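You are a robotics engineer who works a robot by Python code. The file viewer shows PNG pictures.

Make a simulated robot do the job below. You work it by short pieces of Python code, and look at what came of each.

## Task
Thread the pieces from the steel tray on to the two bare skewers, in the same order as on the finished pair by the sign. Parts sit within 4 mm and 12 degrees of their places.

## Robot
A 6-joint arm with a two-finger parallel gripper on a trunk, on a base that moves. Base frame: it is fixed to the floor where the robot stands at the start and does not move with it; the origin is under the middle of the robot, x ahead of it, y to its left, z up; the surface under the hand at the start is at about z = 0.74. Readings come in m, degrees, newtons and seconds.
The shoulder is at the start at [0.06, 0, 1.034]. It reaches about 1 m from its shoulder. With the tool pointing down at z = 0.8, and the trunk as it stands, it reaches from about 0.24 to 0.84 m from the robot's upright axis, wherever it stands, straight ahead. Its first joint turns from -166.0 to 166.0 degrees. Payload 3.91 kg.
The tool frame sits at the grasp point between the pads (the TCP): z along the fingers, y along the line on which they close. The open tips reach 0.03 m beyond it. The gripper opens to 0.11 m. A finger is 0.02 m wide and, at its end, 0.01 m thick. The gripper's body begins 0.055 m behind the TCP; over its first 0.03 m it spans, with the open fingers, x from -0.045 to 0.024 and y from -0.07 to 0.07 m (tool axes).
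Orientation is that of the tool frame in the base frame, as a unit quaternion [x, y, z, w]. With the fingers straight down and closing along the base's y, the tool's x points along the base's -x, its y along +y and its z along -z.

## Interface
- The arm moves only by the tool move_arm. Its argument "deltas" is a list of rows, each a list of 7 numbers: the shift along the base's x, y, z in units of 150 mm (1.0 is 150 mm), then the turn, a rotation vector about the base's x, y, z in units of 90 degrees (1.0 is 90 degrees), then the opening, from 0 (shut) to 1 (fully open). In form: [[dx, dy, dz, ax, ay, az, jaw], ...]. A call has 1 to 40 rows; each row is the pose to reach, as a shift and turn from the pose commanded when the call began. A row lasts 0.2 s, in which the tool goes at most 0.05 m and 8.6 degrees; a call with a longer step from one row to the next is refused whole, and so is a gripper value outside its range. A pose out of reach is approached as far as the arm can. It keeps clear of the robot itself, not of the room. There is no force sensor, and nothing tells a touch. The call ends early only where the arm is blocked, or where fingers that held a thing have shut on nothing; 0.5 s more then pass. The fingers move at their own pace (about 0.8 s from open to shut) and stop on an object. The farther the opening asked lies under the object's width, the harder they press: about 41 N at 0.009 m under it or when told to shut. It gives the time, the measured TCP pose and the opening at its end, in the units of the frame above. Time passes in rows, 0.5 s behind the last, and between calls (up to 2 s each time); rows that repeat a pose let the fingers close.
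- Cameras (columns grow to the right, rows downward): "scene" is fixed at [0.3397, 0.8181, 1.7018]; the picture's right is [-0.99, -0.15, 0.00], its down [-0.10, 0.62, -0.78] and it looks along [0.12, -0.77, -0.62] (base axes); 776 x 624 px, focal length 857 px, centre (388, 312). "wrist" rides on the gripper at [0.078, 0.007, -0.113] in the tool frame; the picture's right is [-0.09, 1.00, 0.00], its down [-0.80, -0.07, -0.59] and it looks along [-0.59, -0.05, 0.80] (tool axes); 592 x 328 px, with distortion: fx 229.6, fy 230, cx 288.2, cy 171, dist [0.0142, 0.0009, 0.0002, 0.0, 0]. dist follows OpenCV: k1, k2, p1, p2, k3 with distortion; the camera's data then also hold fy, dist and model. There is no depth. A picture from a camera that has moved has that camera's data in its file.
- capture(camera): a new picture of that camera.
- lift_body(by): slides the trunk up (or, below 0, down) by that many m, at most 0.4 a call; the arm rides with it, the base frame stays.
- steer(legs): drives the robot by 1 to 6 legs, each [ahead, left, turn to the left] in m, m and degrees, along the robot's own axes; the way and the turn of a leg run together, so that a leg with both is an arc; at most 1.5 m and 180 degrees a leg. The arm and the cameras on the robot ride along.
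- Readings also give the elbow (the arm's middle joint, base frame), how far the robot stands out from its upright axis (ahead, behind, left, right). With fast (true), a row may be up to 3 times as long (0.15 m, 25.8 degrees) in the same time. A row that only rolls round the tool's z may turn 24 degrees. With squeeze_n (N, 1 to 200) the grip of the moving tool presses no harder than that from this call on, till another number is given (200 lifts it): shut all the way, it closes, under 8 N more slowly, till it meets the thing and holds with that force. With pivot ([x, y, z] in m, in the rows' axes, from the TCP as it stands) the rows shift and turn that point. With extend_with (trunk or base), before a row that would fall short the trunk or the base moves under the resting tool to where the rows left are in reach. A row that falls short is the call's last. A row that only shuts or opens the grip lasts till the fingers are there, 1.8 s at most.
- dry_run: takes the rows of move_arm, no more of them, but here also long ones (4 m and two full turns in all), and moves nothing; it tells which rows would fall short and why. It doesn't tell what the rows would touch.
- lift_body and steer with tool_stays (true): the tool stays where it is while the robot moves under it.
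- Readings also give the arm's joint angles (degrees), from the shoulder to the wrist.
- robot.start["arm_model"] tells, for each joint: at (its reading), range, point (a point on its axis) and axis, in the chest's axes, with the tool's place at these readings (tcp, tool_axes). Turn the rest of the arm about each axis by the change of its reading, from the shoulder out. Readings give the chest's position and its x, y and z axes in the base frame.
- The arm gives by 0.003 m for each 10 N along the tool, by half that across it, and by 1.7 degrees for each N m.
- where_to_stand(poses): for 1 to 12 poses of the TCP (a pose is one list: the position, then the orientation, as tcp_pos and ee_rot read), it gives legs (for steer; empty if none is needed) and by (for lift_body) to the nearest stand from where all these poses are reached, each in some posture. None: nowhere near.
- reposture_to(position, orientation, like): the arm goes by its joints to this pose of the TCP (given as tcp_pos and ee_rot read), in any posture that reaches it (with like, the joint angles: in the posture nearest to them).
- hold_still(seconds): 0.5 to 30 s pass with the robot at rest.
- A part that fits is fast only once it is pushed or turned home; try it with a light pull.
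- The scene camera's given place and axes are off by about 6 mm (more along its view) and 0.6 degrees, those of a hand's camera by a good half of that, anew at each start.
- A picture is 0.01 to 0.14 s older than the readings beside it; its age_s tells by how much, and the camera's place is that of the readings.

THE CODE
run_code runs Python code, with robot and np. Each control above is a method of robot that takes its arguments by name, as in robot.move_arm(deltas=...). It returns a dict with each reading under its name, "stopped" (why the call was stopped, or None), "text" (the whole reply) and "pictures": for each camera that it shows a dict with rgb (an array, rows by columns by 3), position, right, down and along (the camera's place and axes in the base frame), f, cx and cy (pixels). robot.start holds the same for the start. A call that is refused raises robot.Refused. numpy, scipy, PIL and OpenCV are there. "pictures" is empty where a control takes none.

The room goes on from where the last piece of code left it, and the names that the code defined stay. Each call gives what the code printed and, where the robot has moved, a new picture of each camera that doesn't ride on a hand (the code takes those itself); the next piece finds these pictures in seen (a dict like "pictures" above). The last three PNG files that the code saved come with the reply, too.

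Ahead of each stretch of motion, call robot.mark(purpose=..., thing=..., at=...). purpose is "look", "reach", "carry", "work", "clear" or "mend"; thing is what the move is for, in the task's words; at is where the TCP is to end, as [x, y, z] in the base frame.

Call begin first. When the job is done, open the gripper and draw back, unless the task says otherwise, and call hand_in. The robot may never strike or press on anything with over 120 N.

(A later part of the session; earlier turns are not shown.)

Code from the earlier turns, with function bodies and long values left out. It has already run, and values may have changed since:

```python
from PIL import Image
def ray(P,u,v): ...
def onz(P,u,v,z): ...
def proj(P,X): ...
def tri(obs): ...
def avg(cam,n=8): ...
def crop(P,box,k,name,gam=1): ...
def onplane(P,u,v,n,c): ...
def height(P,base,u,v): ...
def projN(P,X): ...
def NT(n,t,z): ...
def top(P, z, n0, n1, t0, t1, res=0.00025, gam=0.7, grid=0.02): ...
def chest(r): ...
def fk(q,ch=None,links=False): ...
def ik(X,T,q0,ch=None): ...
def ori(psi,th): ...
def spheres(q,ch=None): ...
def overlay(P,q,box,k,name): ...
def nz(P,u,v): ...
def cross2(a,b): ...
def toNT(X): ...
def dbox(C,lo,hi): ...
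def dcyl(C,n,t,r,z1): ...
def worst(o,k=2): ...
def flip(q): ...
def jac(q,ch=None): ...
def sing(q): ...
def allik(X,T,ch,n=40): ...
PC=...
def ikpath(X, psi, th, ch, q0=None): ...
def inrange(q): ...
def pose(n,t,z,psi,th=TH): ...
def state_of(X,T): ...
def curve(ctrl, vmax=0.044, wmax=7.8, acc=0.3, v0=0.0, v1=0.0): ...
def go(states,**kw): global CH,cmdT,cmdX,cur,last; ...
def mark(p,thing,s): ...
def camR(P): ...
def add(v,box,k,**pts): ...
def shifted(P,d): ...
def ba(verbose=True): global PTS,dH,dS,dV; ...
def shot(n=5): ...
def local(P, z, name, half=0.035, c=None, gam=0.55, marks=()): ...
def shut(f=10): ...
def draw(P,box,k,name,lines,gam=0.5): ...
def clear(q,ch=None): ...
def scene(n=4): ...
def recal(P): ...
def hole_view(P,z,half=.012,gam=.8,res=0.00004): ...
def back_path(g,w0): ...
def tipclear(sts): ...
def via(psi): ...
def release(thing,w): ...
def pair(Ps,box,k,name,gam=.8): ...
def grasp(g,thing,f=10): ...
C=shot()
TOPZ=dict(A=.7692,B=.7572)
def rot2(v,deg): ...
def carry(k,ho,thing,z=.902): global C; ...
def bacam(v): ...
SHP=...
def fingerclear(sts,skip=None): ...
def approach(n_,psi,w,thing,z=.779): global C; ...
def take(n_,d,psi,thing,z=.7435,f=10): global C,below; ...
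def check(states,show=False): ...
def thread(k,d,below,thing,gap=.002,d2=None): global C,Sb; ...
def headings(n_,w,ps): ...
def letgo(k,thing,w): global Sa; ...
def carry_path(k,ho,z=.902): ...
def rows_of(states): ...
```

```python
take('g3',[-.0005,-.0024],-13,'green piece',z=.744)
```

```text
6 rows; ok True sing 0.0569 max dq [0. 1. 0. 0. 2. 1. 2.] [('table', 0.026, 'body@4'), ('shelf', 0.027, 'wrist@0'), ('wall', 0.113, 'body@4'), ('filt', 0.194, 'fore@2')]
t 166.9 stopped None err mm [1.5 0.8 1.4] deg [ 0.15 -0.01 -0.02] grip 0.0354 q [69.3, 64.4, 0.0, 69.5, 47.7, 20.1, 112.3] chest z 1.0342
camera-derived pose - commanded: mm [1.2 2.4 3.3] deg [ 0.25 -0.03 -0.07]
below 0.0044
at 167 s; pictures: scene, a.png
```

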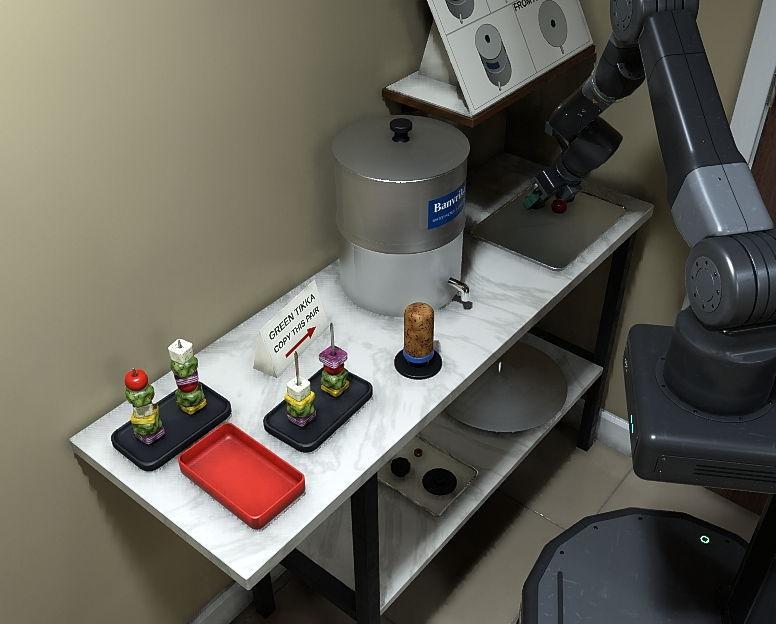

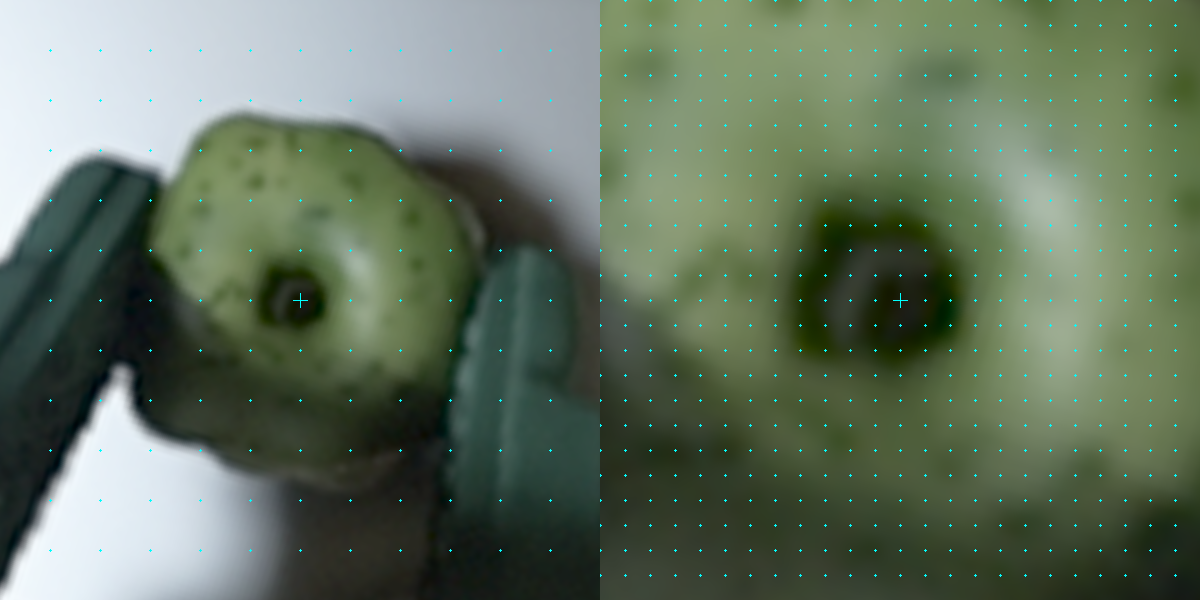

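```python
PULL=.012
p=carry_path('A',[.0005,.0007]);print(np.array(p)[:5,:3],fingerclear(p))
assert all(s[2]-below>.772 or np.hypot(*(s[:2]-PC['red2'][:2]))>.039 for s in p)
carry('A',[.0005,.0007],'green piece',z=.903)
```

```text
[[ 0.6145 -0.5358  0.7506]
 [ 0.611  -0.5354  0.7672]
 [ 0.5963 -0.5324  0.7898]
 [ 0.567  -0.5244  0.8122]
 [ 0.5321 -0.5093  0.8319]] [('whi2', 8.3), ('g4', 16.8), ('red2', 17.5), ('rim', 27.8)]
34 rows; ok True sing 0.0577 max dq [5. 5. 0. 8. 3. 5. 7.] [('shelf', 0.032, 'wrist@1'), ('table', 0.033, 'body@0'), ('filt', 0.06, 'body@20'), ('f_candle', 0.065, 'finger@21')]
tips 0.0177
t 174.6 stopped None err mm [ 0.1 -0.1  1.1] deg [-0.01 -0.05 -0.14] grip 0.0354 q [-4.7, 65.2, 0.0, 38.6, 19.9, 104.9, 35.3] chest z 1.0343
camera-derived pose - commanded: mm [-1.4  1.3  2.2] deg [-0.12 -0.21 -0.24]
cur [  0.5643   0.2346   0.903  180.      35.       0.    ]
at 175 s; pictures: scene, a.png, b.png
```

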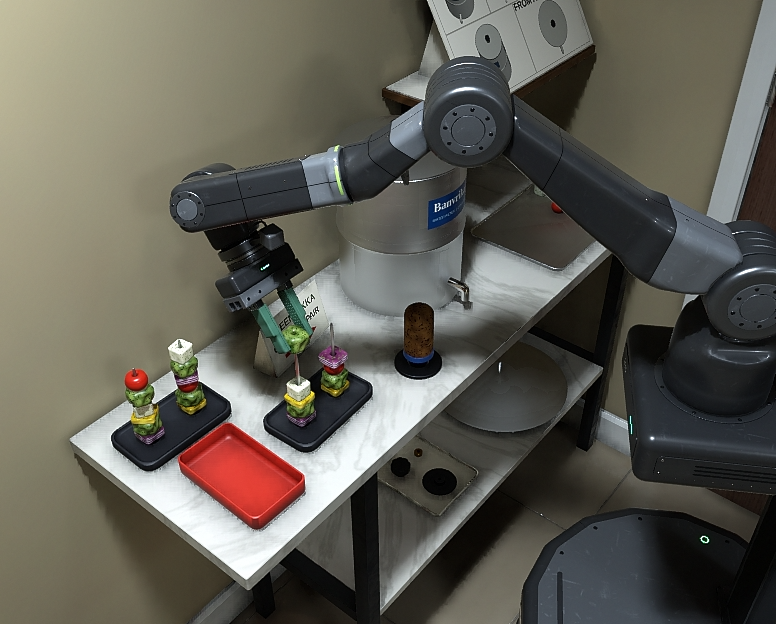

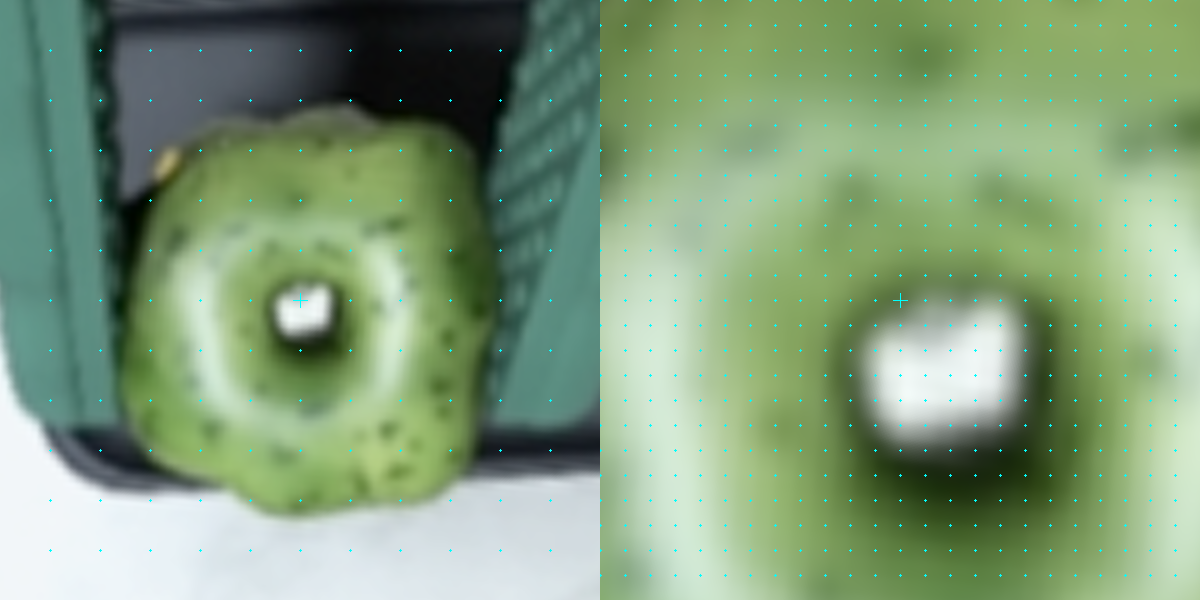

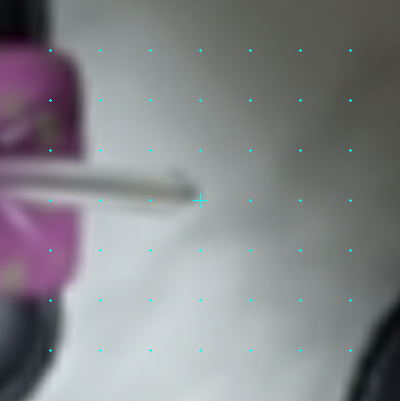

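```python
r=thread('A',[.0012,-.0007],below,'green piece',gap=.001,d2=[.0007,-.0005])
```

```text
9 rows; ok True sing 0.1164 max dq [0. 1. 0. 1. 0. 1. 0.] [('A', 0.038, 'body@8'), ('B', 0.041, 'body@8'), ('model', 0.051, 'body@8'), ('sign', 0.073, 'body@8')]
t 176.7 stopped None err mm [ 0.2  0.4 -0.2] deg [-0.04  0.06 -0.13] grip 0.0354 q [-4.6, 70.6, 0.0, 39.1, 19.4, 99.6, 33.1] chest z 1.0343
camera-derived pose - commanded: mm [0.4 0.8 1.2] deg [-0.17 -0.09 -0.15]
cur [  0.565    0.2341   0.8354 180.      35.       0.    ]
at 177 s; pictures: scene, a.png, b.png
```

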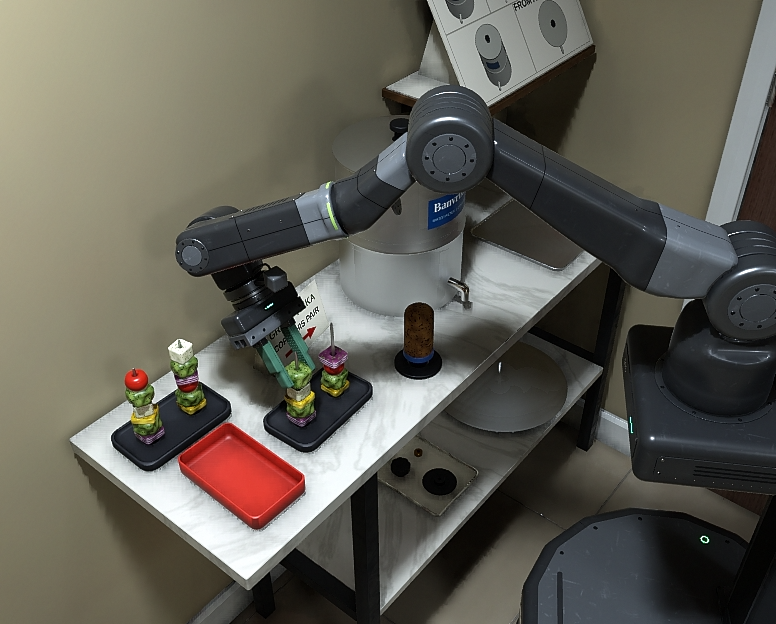

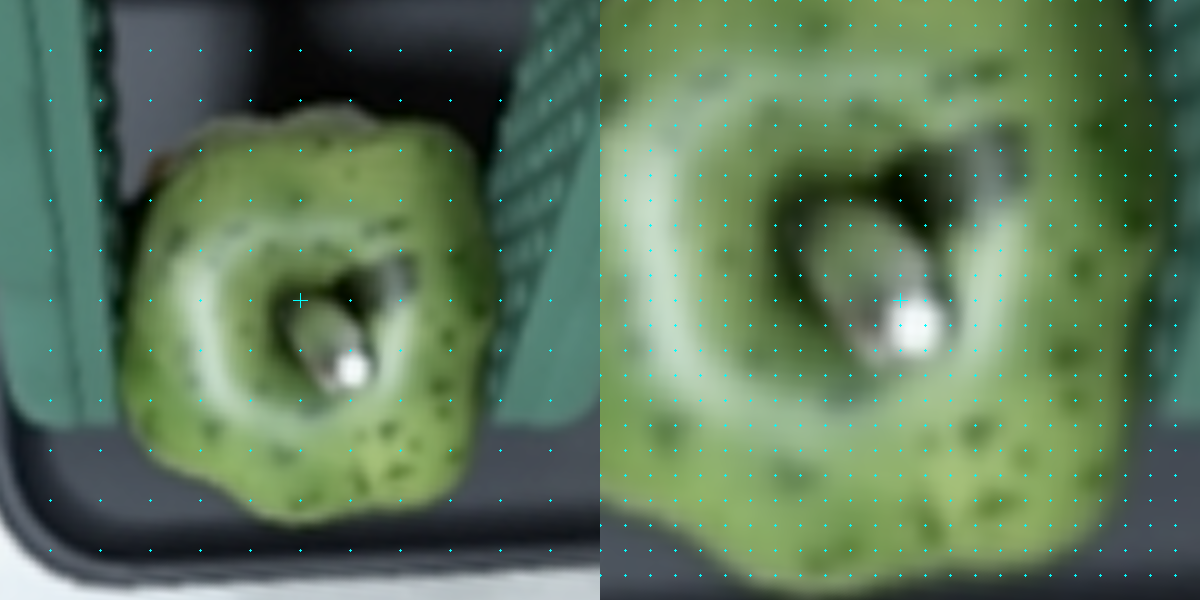

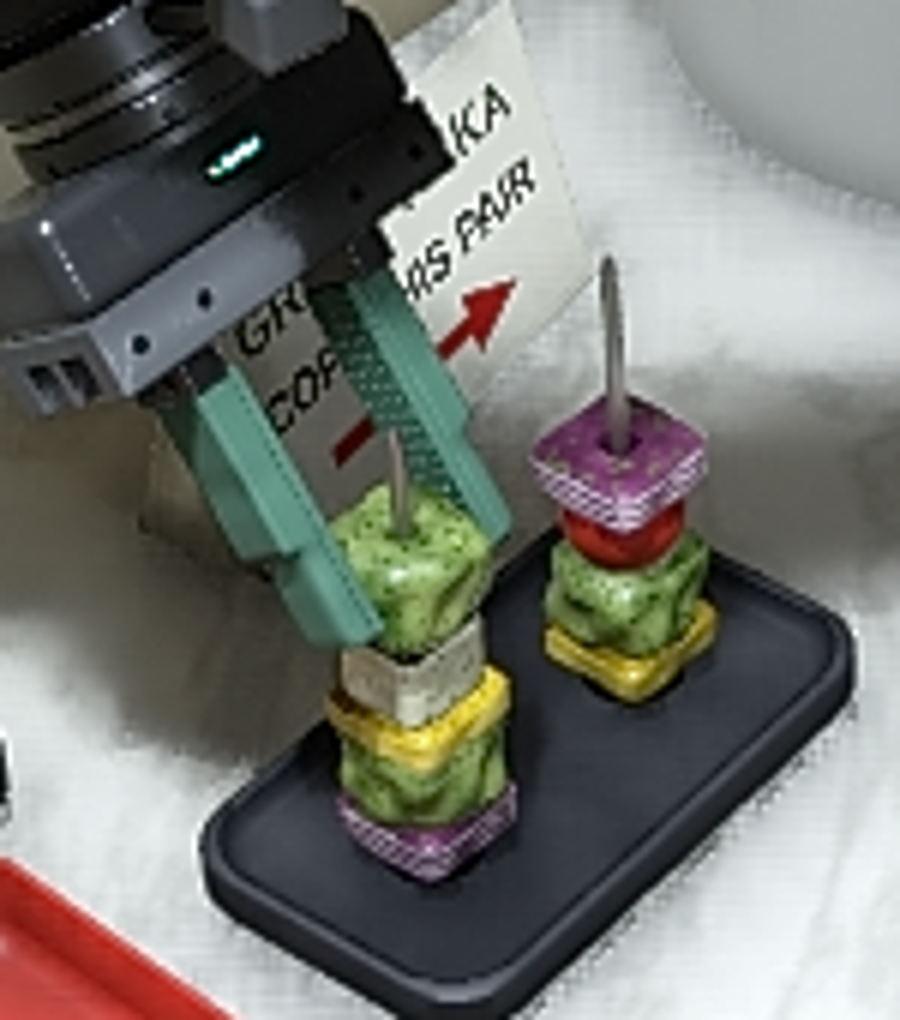

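```python
letgo('A','green piece',.048);TOPZ['A']=.856
headings('red2',.042,(-100,-90,-85,-80,-75,-70,10,20,30,40,50))
```

```text
t 177.3 stopped None err mm [0.3 0.4 0. ] deg [-0.17  0.14 -0.09] grip 0.0485 q [-4.6, 70.6, 0.0, 39.1, 19.4, 99.6, 33.2] chest z 1.0343
red2 -100 True 0.0804 [('shelf', -0.003, 'flange')] [('g4', 17.8), ('whi2', 28.1), ('rim', 53.0)]
red2 -90 True 0.0636 [('shelf', 0.016, 'flange')] [('g4', 22.3), ('whi2', 28.3), ('rim', 55.0)]
red2 -85 True 0.0558 [('shelf', 0.026, 'flange')] [('g4', 24.2), ('whi2', 29.1), ('rim', 56.4)]
red2 -80 True 0.0488 [('shelf', 0.035, 'wrist')] [('g4', 24.5), ('whi2', 30.5), ('rim', 58.0)]
red2 -75 True 0.0428 [('shelf', 0.045, 'wrist')] [('g4', 22.3), ('whi2', 32.2), ('rim', 58.6)]
red2 -70 True 0.0379 [('shelf', 0.054, 'wrist')] [('g4', 20.2), ('whi2', 34.3), ('rim', 58.4)]
red2 10 True 0.107 [('shelf', 0.066, 'cam')] [('g4', 0.0), ('whi2', 36.2), ('rim', 53.4)]
red2 20 True 0.1242 [('shelf', 0.064, 'cam')] [('g4', -2.9), ('whi2', 32.1), ('rim', 52.5)]
red2 30 True 0.1344 [('wall', 0.056, 'flange')] [('g4', -3.0), ('whi2', 29.1), ('rim', 52.4)]
red2 40 True 0.135 [('wall', 0.036, 'flange')] [('g4', -3.0), ('whi2', 27.9), ('rim', 53.0)]
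red2 50 True 0.1301 [('wall', 0.019, 'flange')] [('g4', -1.6), ('whi2', 27.2), ('rim', 54.5)]
at 177 s; pictures: scene, c.png
```

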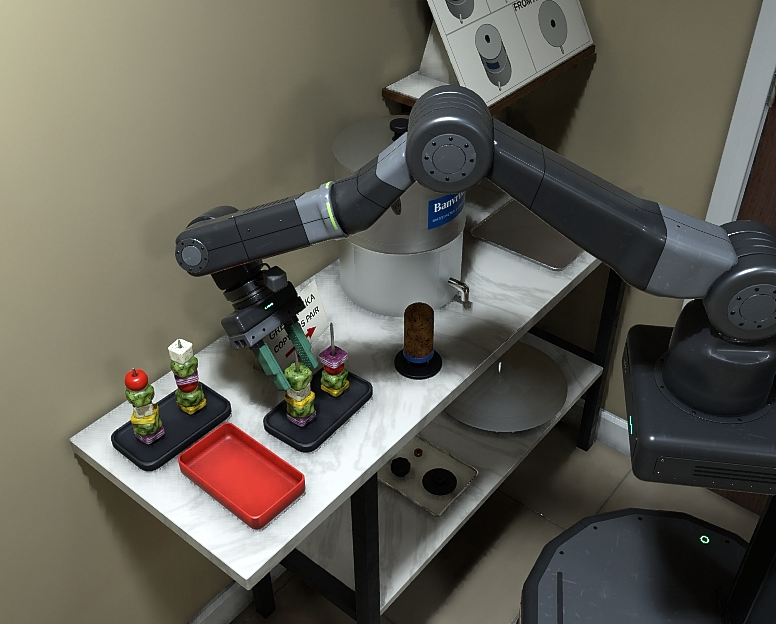

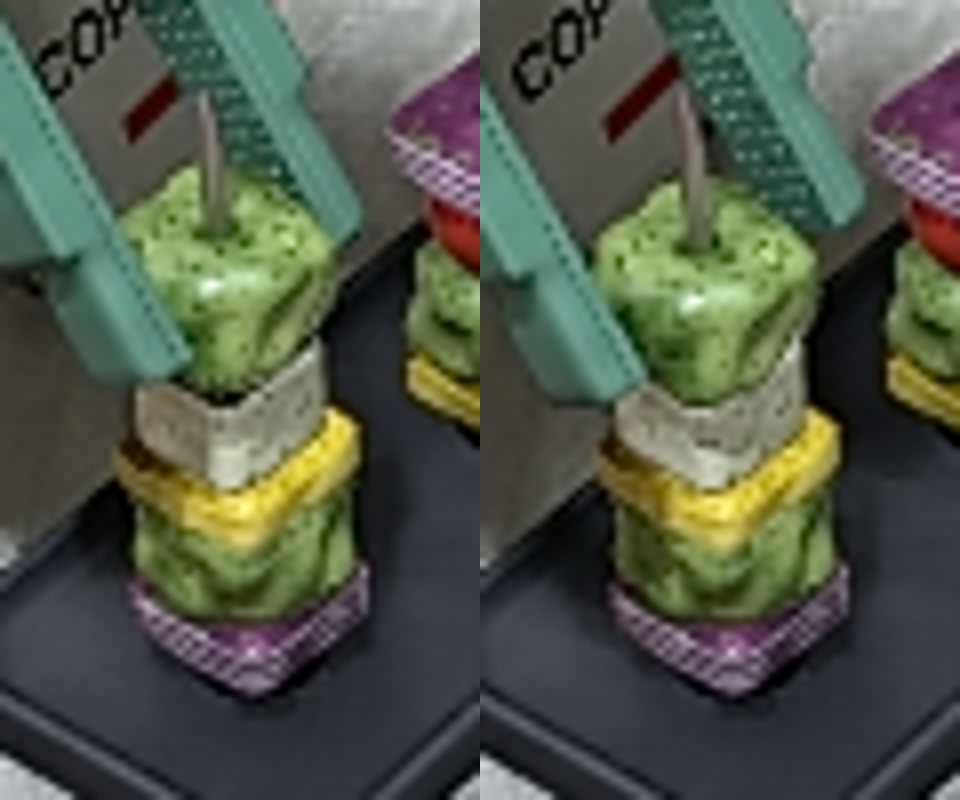

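```python
TOPZ['A']=.8548
approach('red2',-82,.043,'tomato',z=.776)
```

```text
26 rows; ok True sing 0.0507 max dq [7. 5. 0. 9. 8. 6. 8.] [('shelf', 0.033, 'wrist@24'), ('A', 0.044, 'body@0'), ('B', 0.047, 'body@0'), ('filt', 0.051, 'body@13')]
tips 0.0215 way [('red2', 15.8), ('g4', 33.2), ('whi2', 37.3), ('rim', 64.9)] grip [('red2', 6.1), ('g4', 25.6), ('whi2', 29.5), ('rim', 57.0)]
t 183.7 stopped None err mm [ 0.9  1.2 -0.1] deg [-0.17  0.05 -0.18] grip 0.0425 q [61.0, 62.4, 0.0, 87.1, -77.0, 27.6, -59.0] chest z 1.0333
camera-derived pose - commanded: mm [1.9 1.5 1.2] deg [-0.01 -0.01 -0.21]
cur [  0.5669  -0.5455   0.776  -82.      35.       0.043 ]
at 184 s; pictures: scene, a.png, b.png
```

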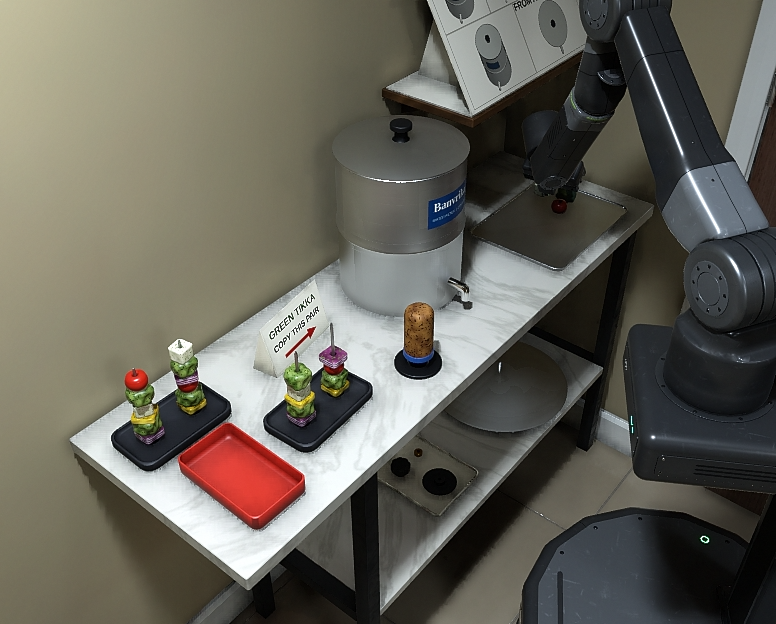

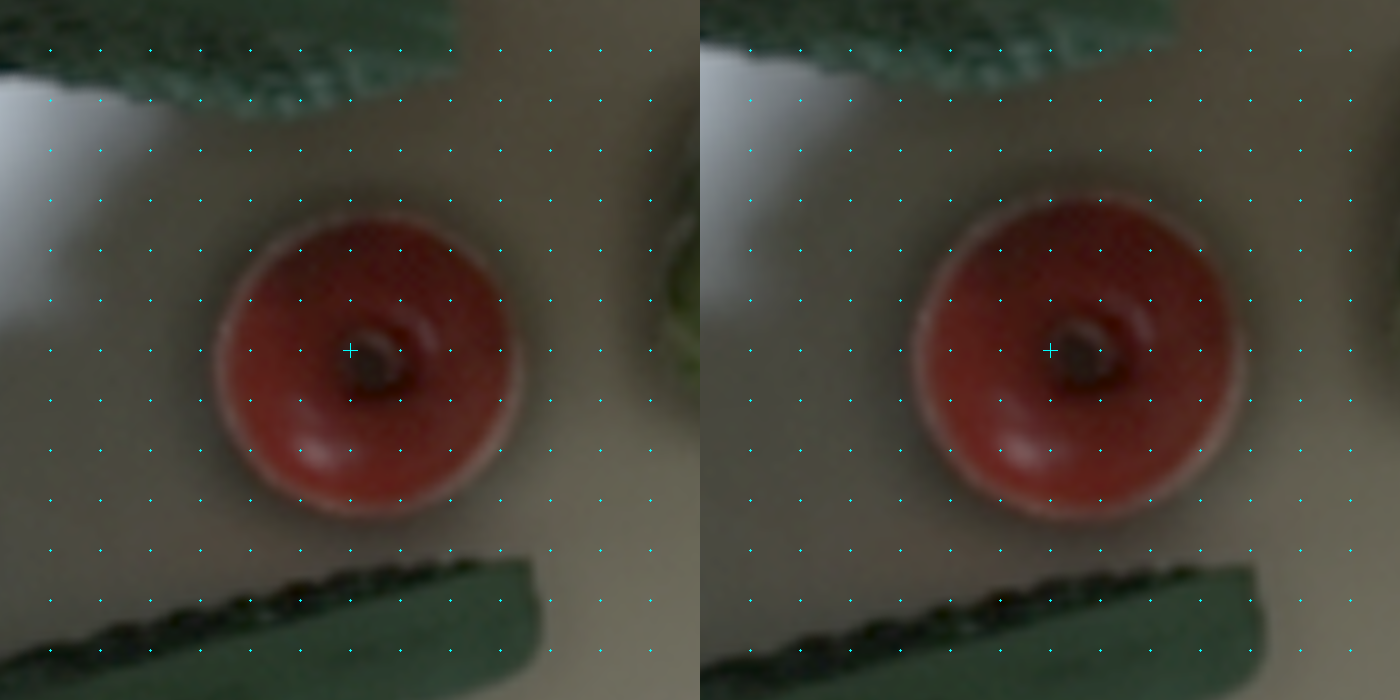

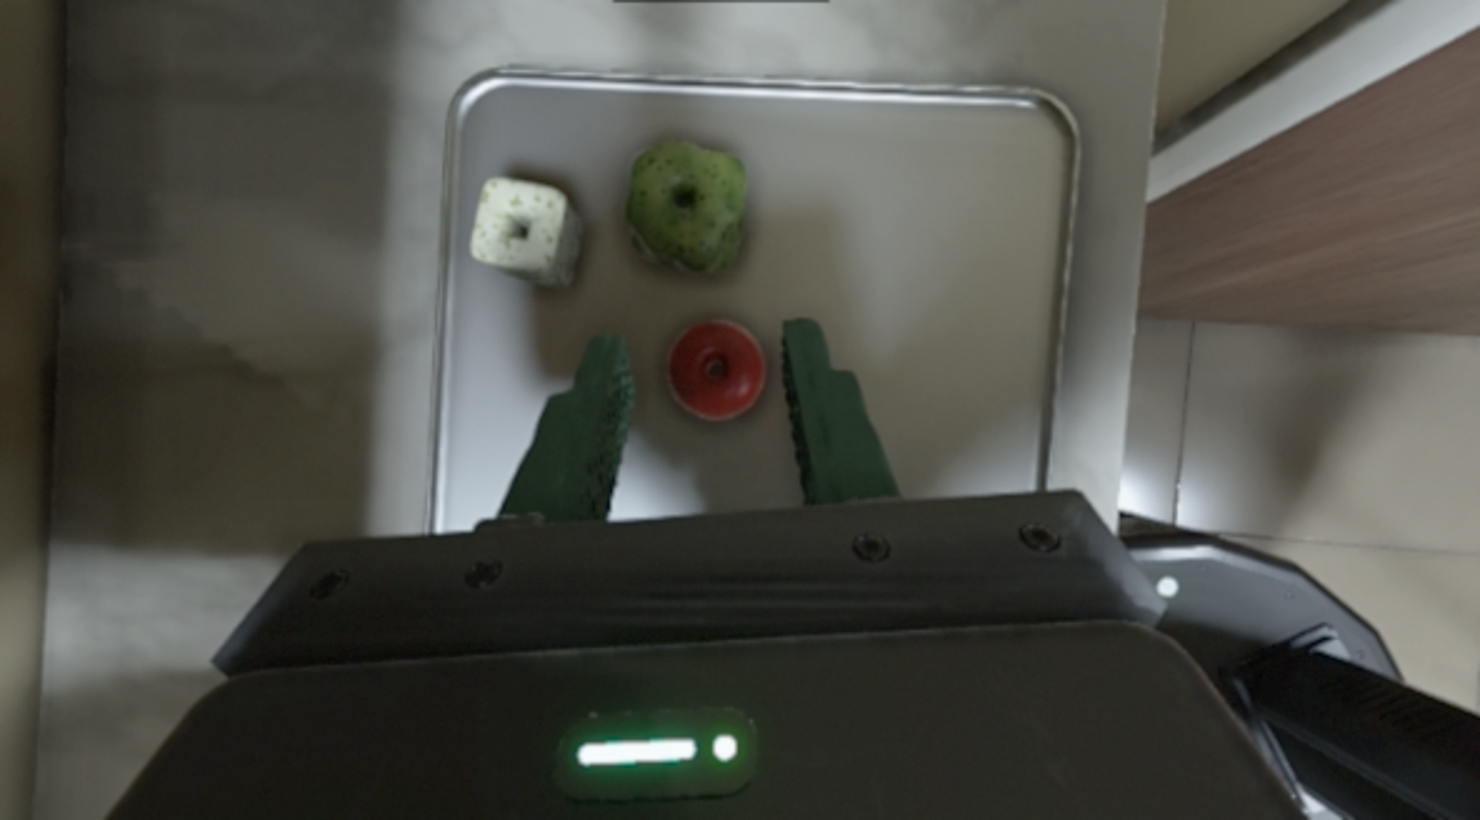

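```python
take('red2',[.0003,-.0026],-82,'tomato',z=.744)
```

```text
5 rows; ok True sing 0.0502 max dq [0. 1. 0. 1. 2. 0. 2.] [('table', 0.026, 'body@3'), ('shelf', 0.035, 'wrist@0'), ('filt', 0.121, 'wrist@0'), ('wall', 0.155, 'cam@3')]
t 186.4 stopped None err mm [ 3.1 -0.8  1.7] deg [ 0.11  0.04 -0.23] grip 0.0301 q [61.8, 66.0, 0.0, 85.7, -81.4, 26.5, -54.6] chest z 1.0334
camera-derived pose - commanded: mm [1.8 1.2 3. ] deg [ 0.17 -0.12 -0.14]
below 0.0043
at 186 s; pictures: scene, a.png
```

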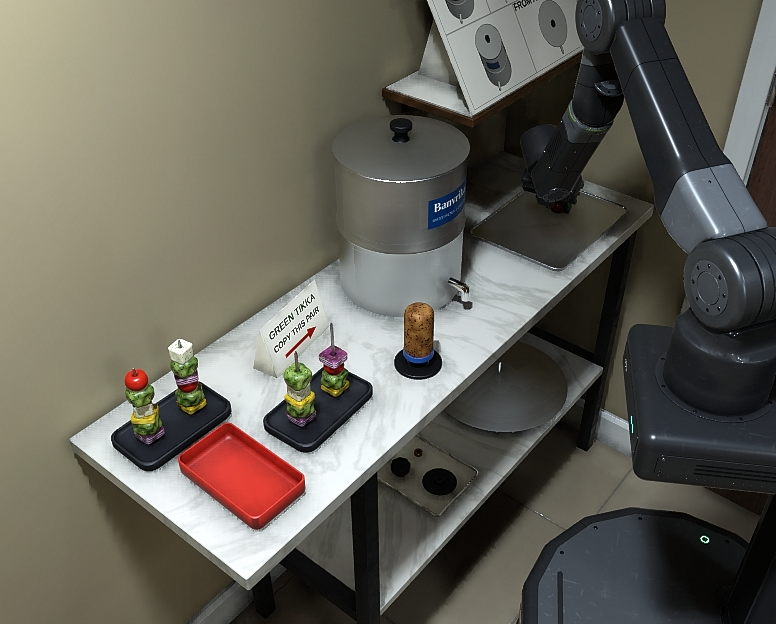

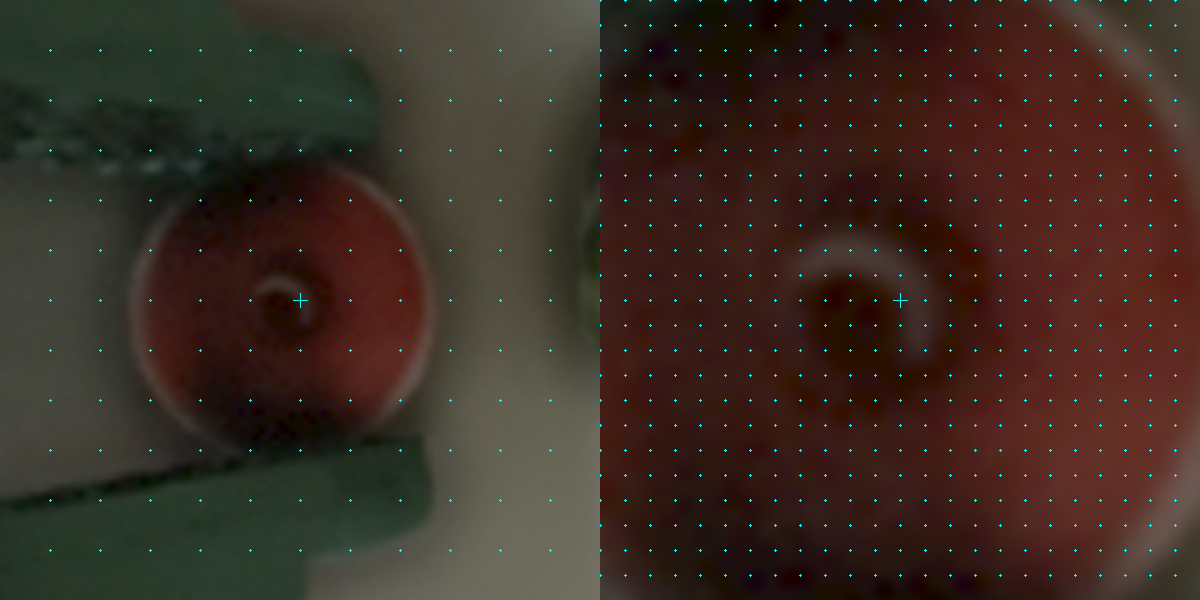

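```python
PULL=.025
carry('A',[.0001,.0008],'tomato',z=.903)
```

```text
26 rows; ok True sing 0.0492 max dq [7. 5. 0. 9. 8. 6. 8.] [('table', 0.033, 'body@0'), ('shelf', 0.042, 'flange@1'), ('filt', 0.052, 'body@13'), ('f_candle', 0.059, 'finger@18')]
tips 0.0179
t 192.7 stopped None err mm [ 3.4 -0.9  1.8] deg [-0.14  0.03 -0.1 ] grip 0.0301 q [-4.5, 65.4, 0.0, 38.3, 19.8, 105.3, 35.3] chest z 1.0334
camera-derived pose - commanded: mm [0.8 0.2 2.9] deg [-0.16  0.06 -0.28]
cur [   0.5632    0.234     0.903  -180.       35.        0.    ]
at 193 s; pictures: scene, a.png, b.png
```

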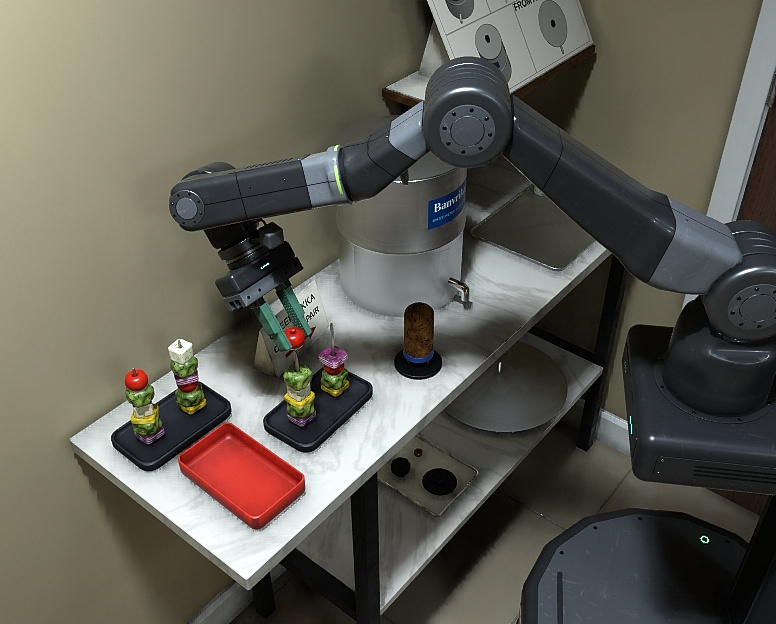

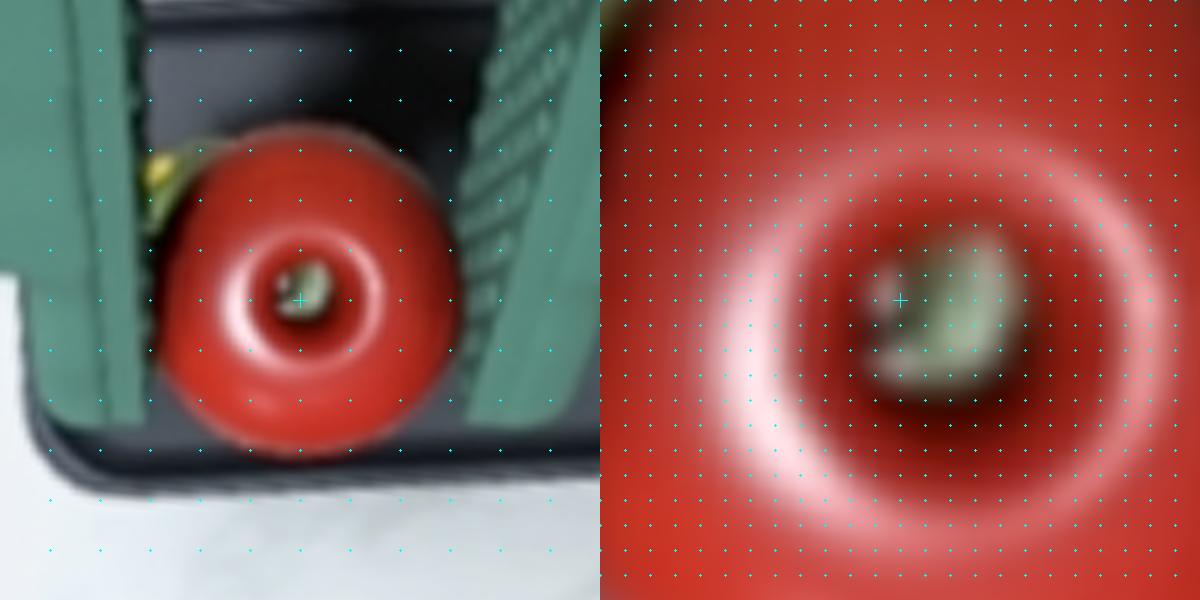

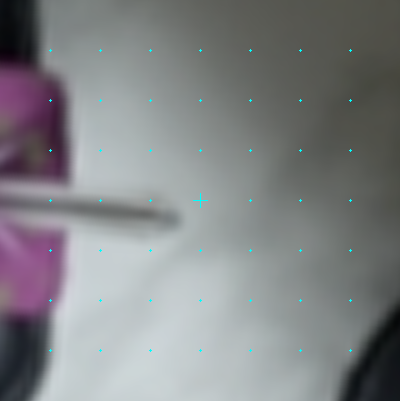

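```python
r=thread('A',[-.001,.0004],below,'tomato',gap=.0005,d2=[-.0004,.0001])
```

```text
7 rows; ok True sing 0.118 max dq [0. 1. 0. 1. 0. 1. 0.] [('A', 0.055, 'body@6'), ('B', 0.057, 'body@6'), ('model', 0.061, 'body@6'), ('sign', 0.095, 'body@6')]
t 194.5 stopped None err mm [ 0.6 -0.3 -1.4] deg [-0.14  0.03 -0.1 ] grip 0.0301 q [-4.6, 68.5, 0.0, 39.6, 19.5, 101.1, 33.9] chest z 1.0334
camera-derived pose - commanded: mm [ 0.4 -0.2  0.1] deg [-0.11 -0.01 -0.19]
cur [   0.5628    0.2341    0.8596 -180.       35.        0.    ]
at 195 s; pictures: scene, a.png, b.png
```

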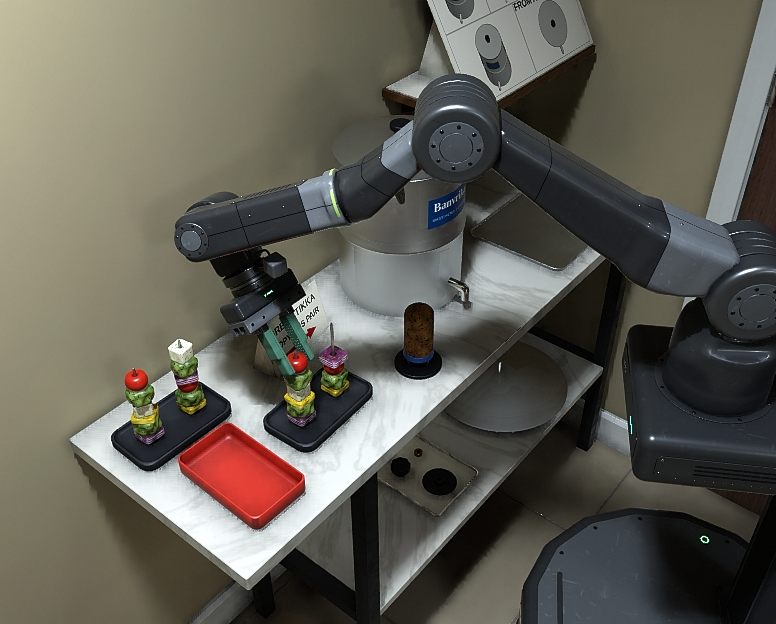

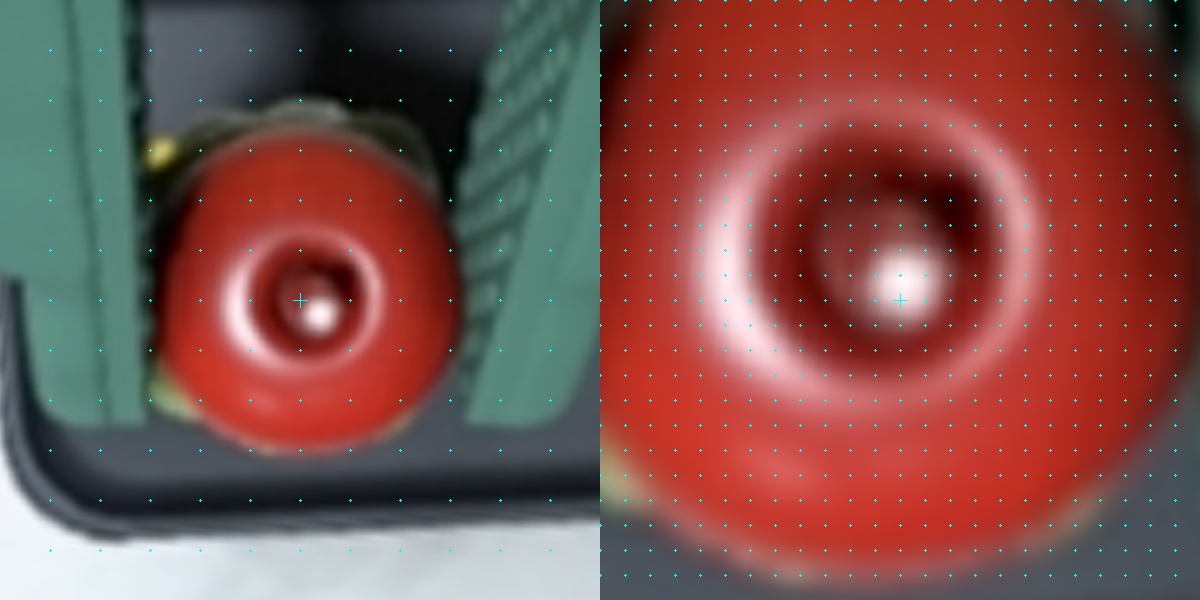

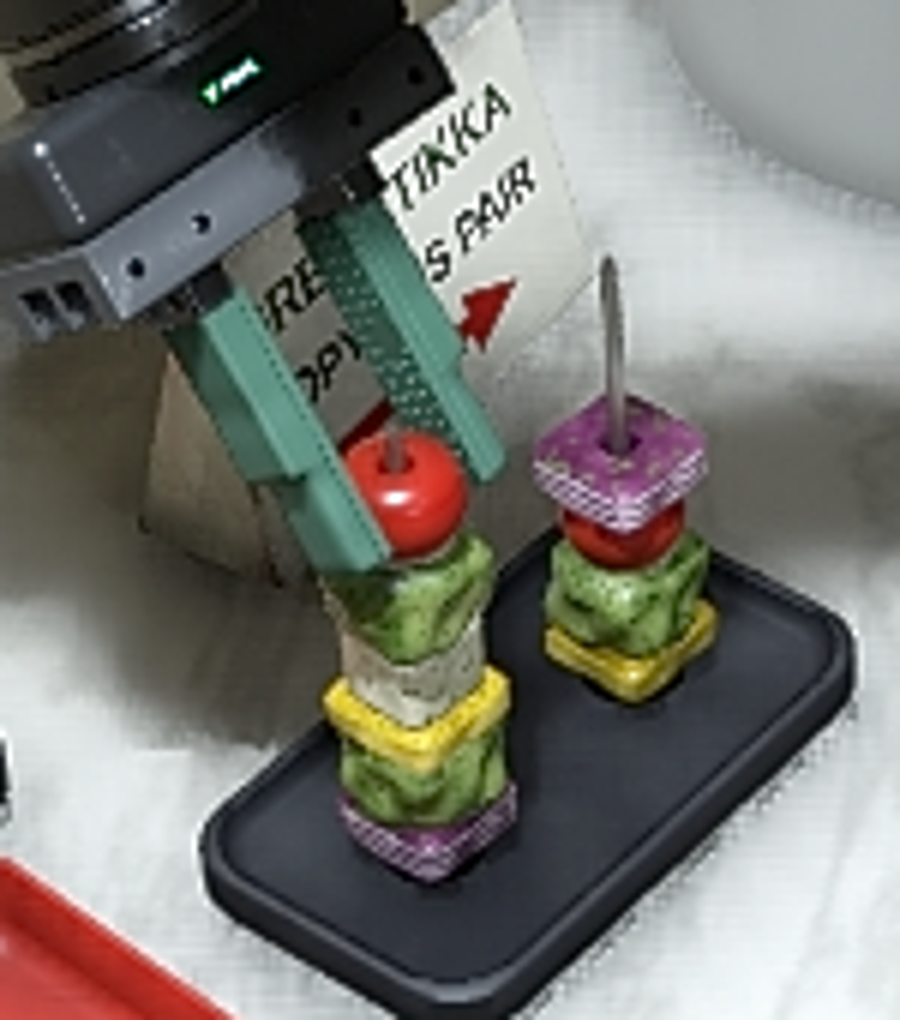

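```python
letgo('A','tomato',.045)
PC['g4']=PC['g4']+[0,-.001,0];PC['whi2']=PC['whi2']+[0,-.001,0]
approach('g4',-7,.045,'green piece',z=.779)
```

```text
t 195.3 stopped None err mm [ 0.5 -0.4 -1.3] deg [-0.14  0.03 -0.1 ] grip 0.045 q [-4.6, 68.5, 0.0, 39.5, 19.5, 101.2, 33.9] chest z 1.0334
33 rows; ok True sing 0.0886 max dq [5. 6. 0. 9. 2. 5. 5.] [('wall', 0.044, 'body@32'), ('shelf', 0.056, 'cam@31'), ('filt', 0.06, 'body@12'), ('table', 0.061, 'body@32')]
tips 0.0202 way [('g4', 13.8), ('rim', 28.6), ('whi2', 35.9)] grip [('g4', 4.2), ('rim', 5.8), ('whi2', 24.6)]
t 202.9 stopped None err mm [ 0.4  1.7 -0.9] deg [ 0.07 -0.21  0.08] grip 0.045 q [77.1, 63.3, 0.0, 64.1, 44.1, 32.1, 106.2] chest z 1.0344
camera-derived pose - commanded: mm [0.4 1.1 0. ] deg [ 0.14 -0.09  0.01]
cur [ 0.5808 -0.5989  0.779  -7.     35.      0.045 ]
at 203 s; pictures: scene, c.png, a.png, b.png
```

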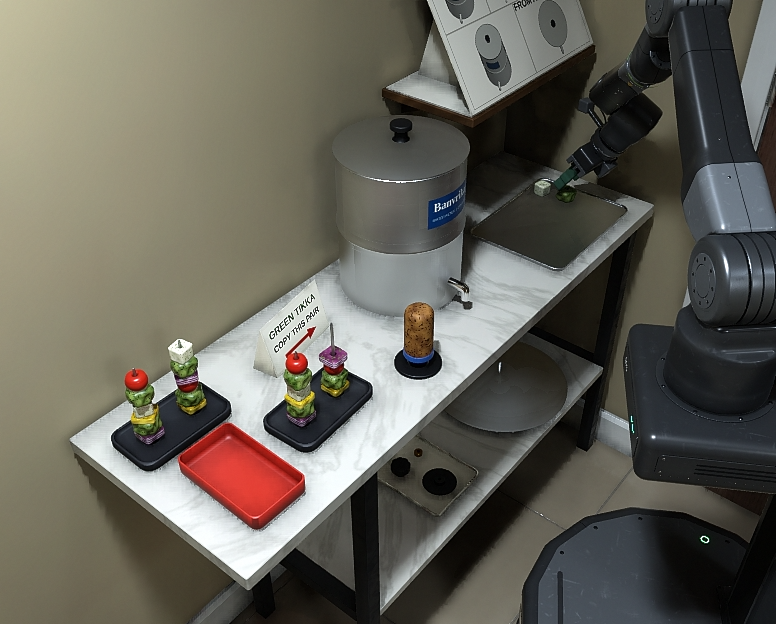

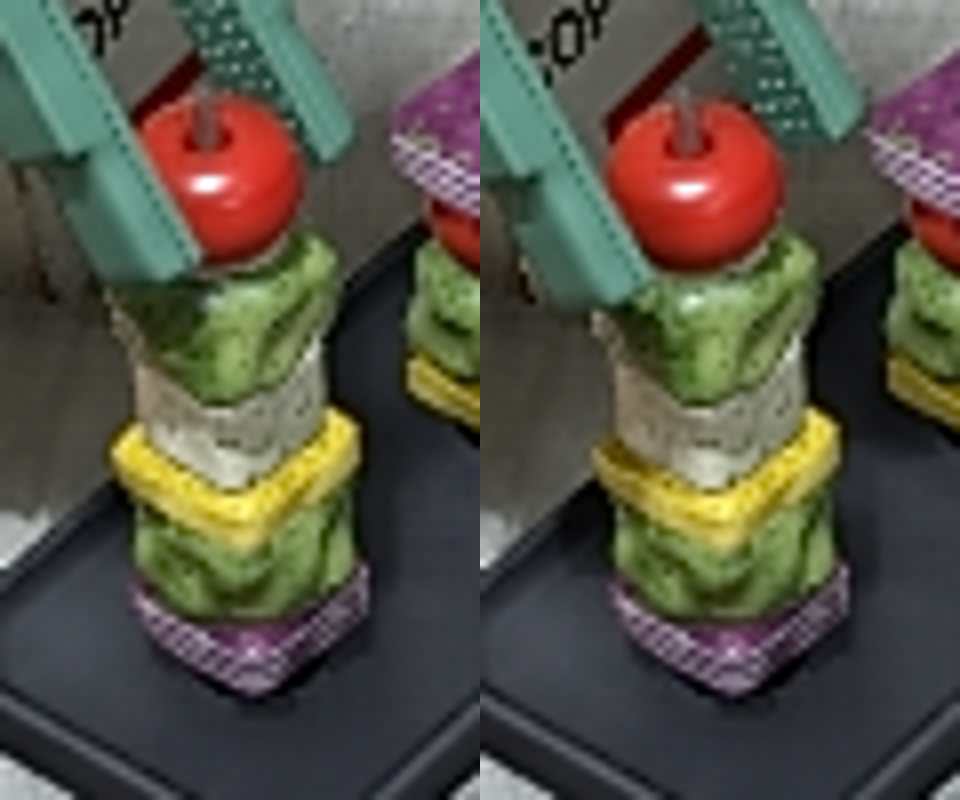

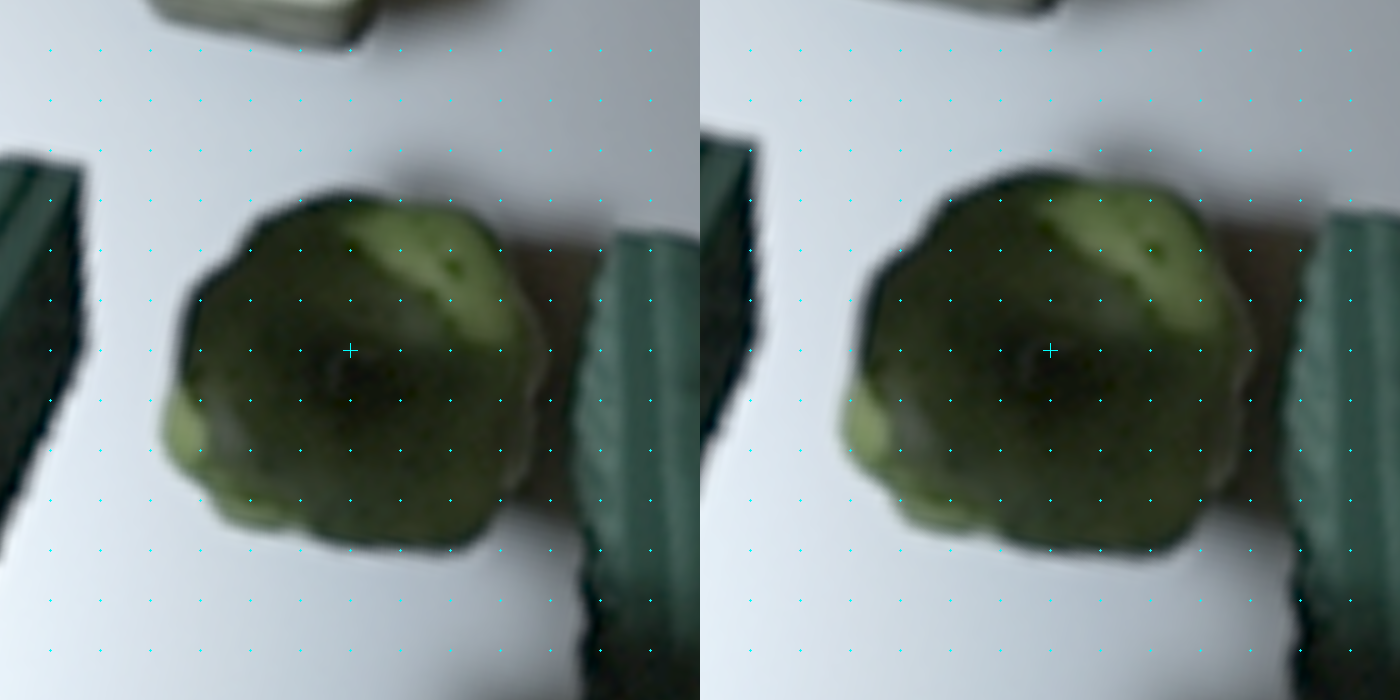

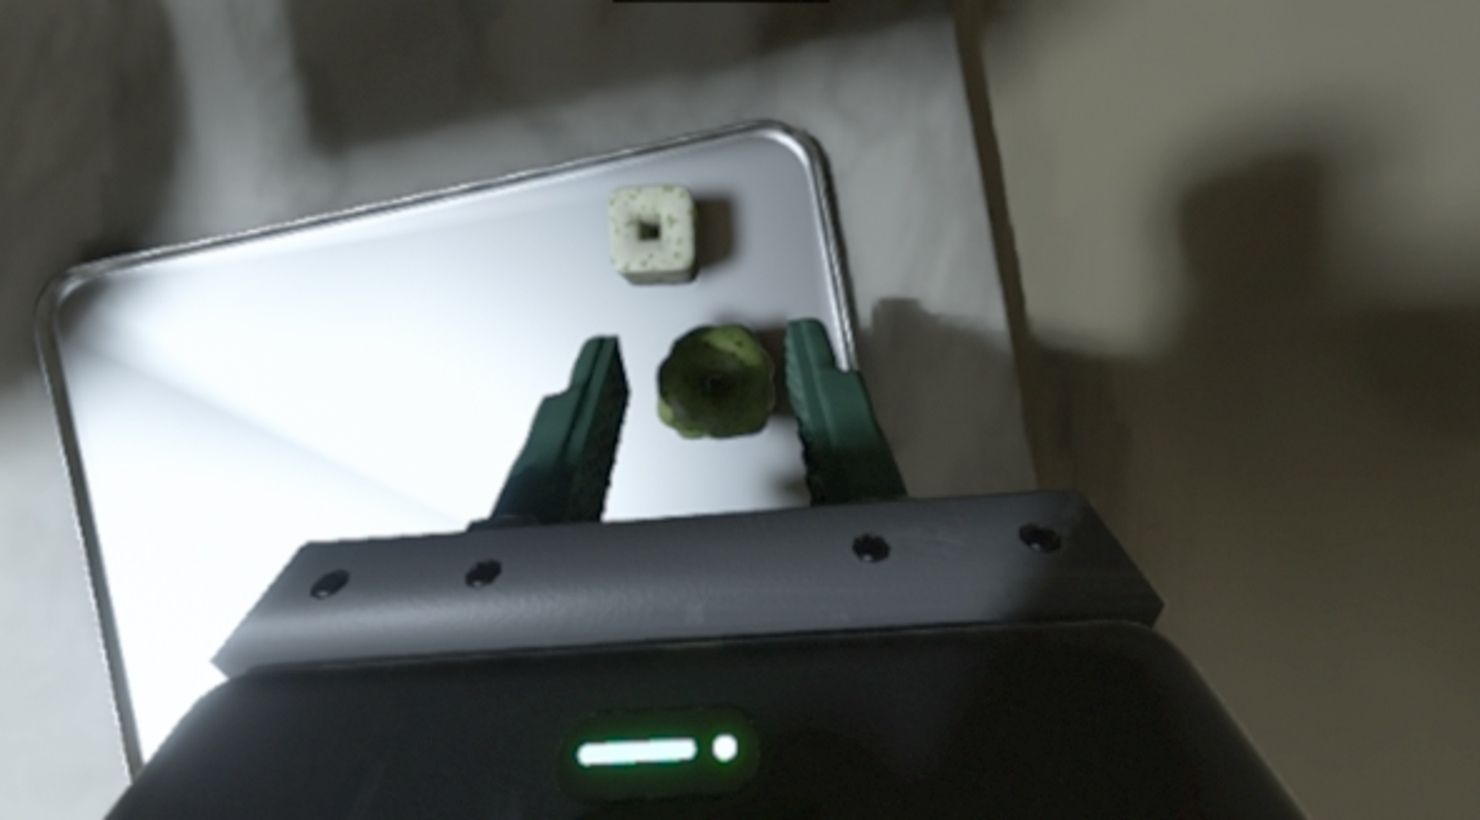

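```python
take('g4',[-.002,-.0003],-9,'green piece',z=.744)
```

```text
6 rows; ok True sing 0.079 max dq [0. 1. 0. 0. 1. 1. 1.] [('table', 0.026, 'body@4'), ('wall', 0.044, 'body@0'), ('shelf', 0.06, 'cam@0'), ('filt', 0.264, 'fore@4')]
t 205.5 stopped None err mm [ 1.2  0.2 -0.3] deg [ 0.1  -0.19 -0.07] grip 0.0355 q [77.3, 66.6, 0.0, 63.6, 47.0, 29.0, 104.4] chest z 1.0344
camera-derived pose - commanded: mm [-0.8  0.2  1. ] deg [ 0.26 -0.02 -0.15]
below 0.0024
at 206 s; pictures: scene, a.png
```

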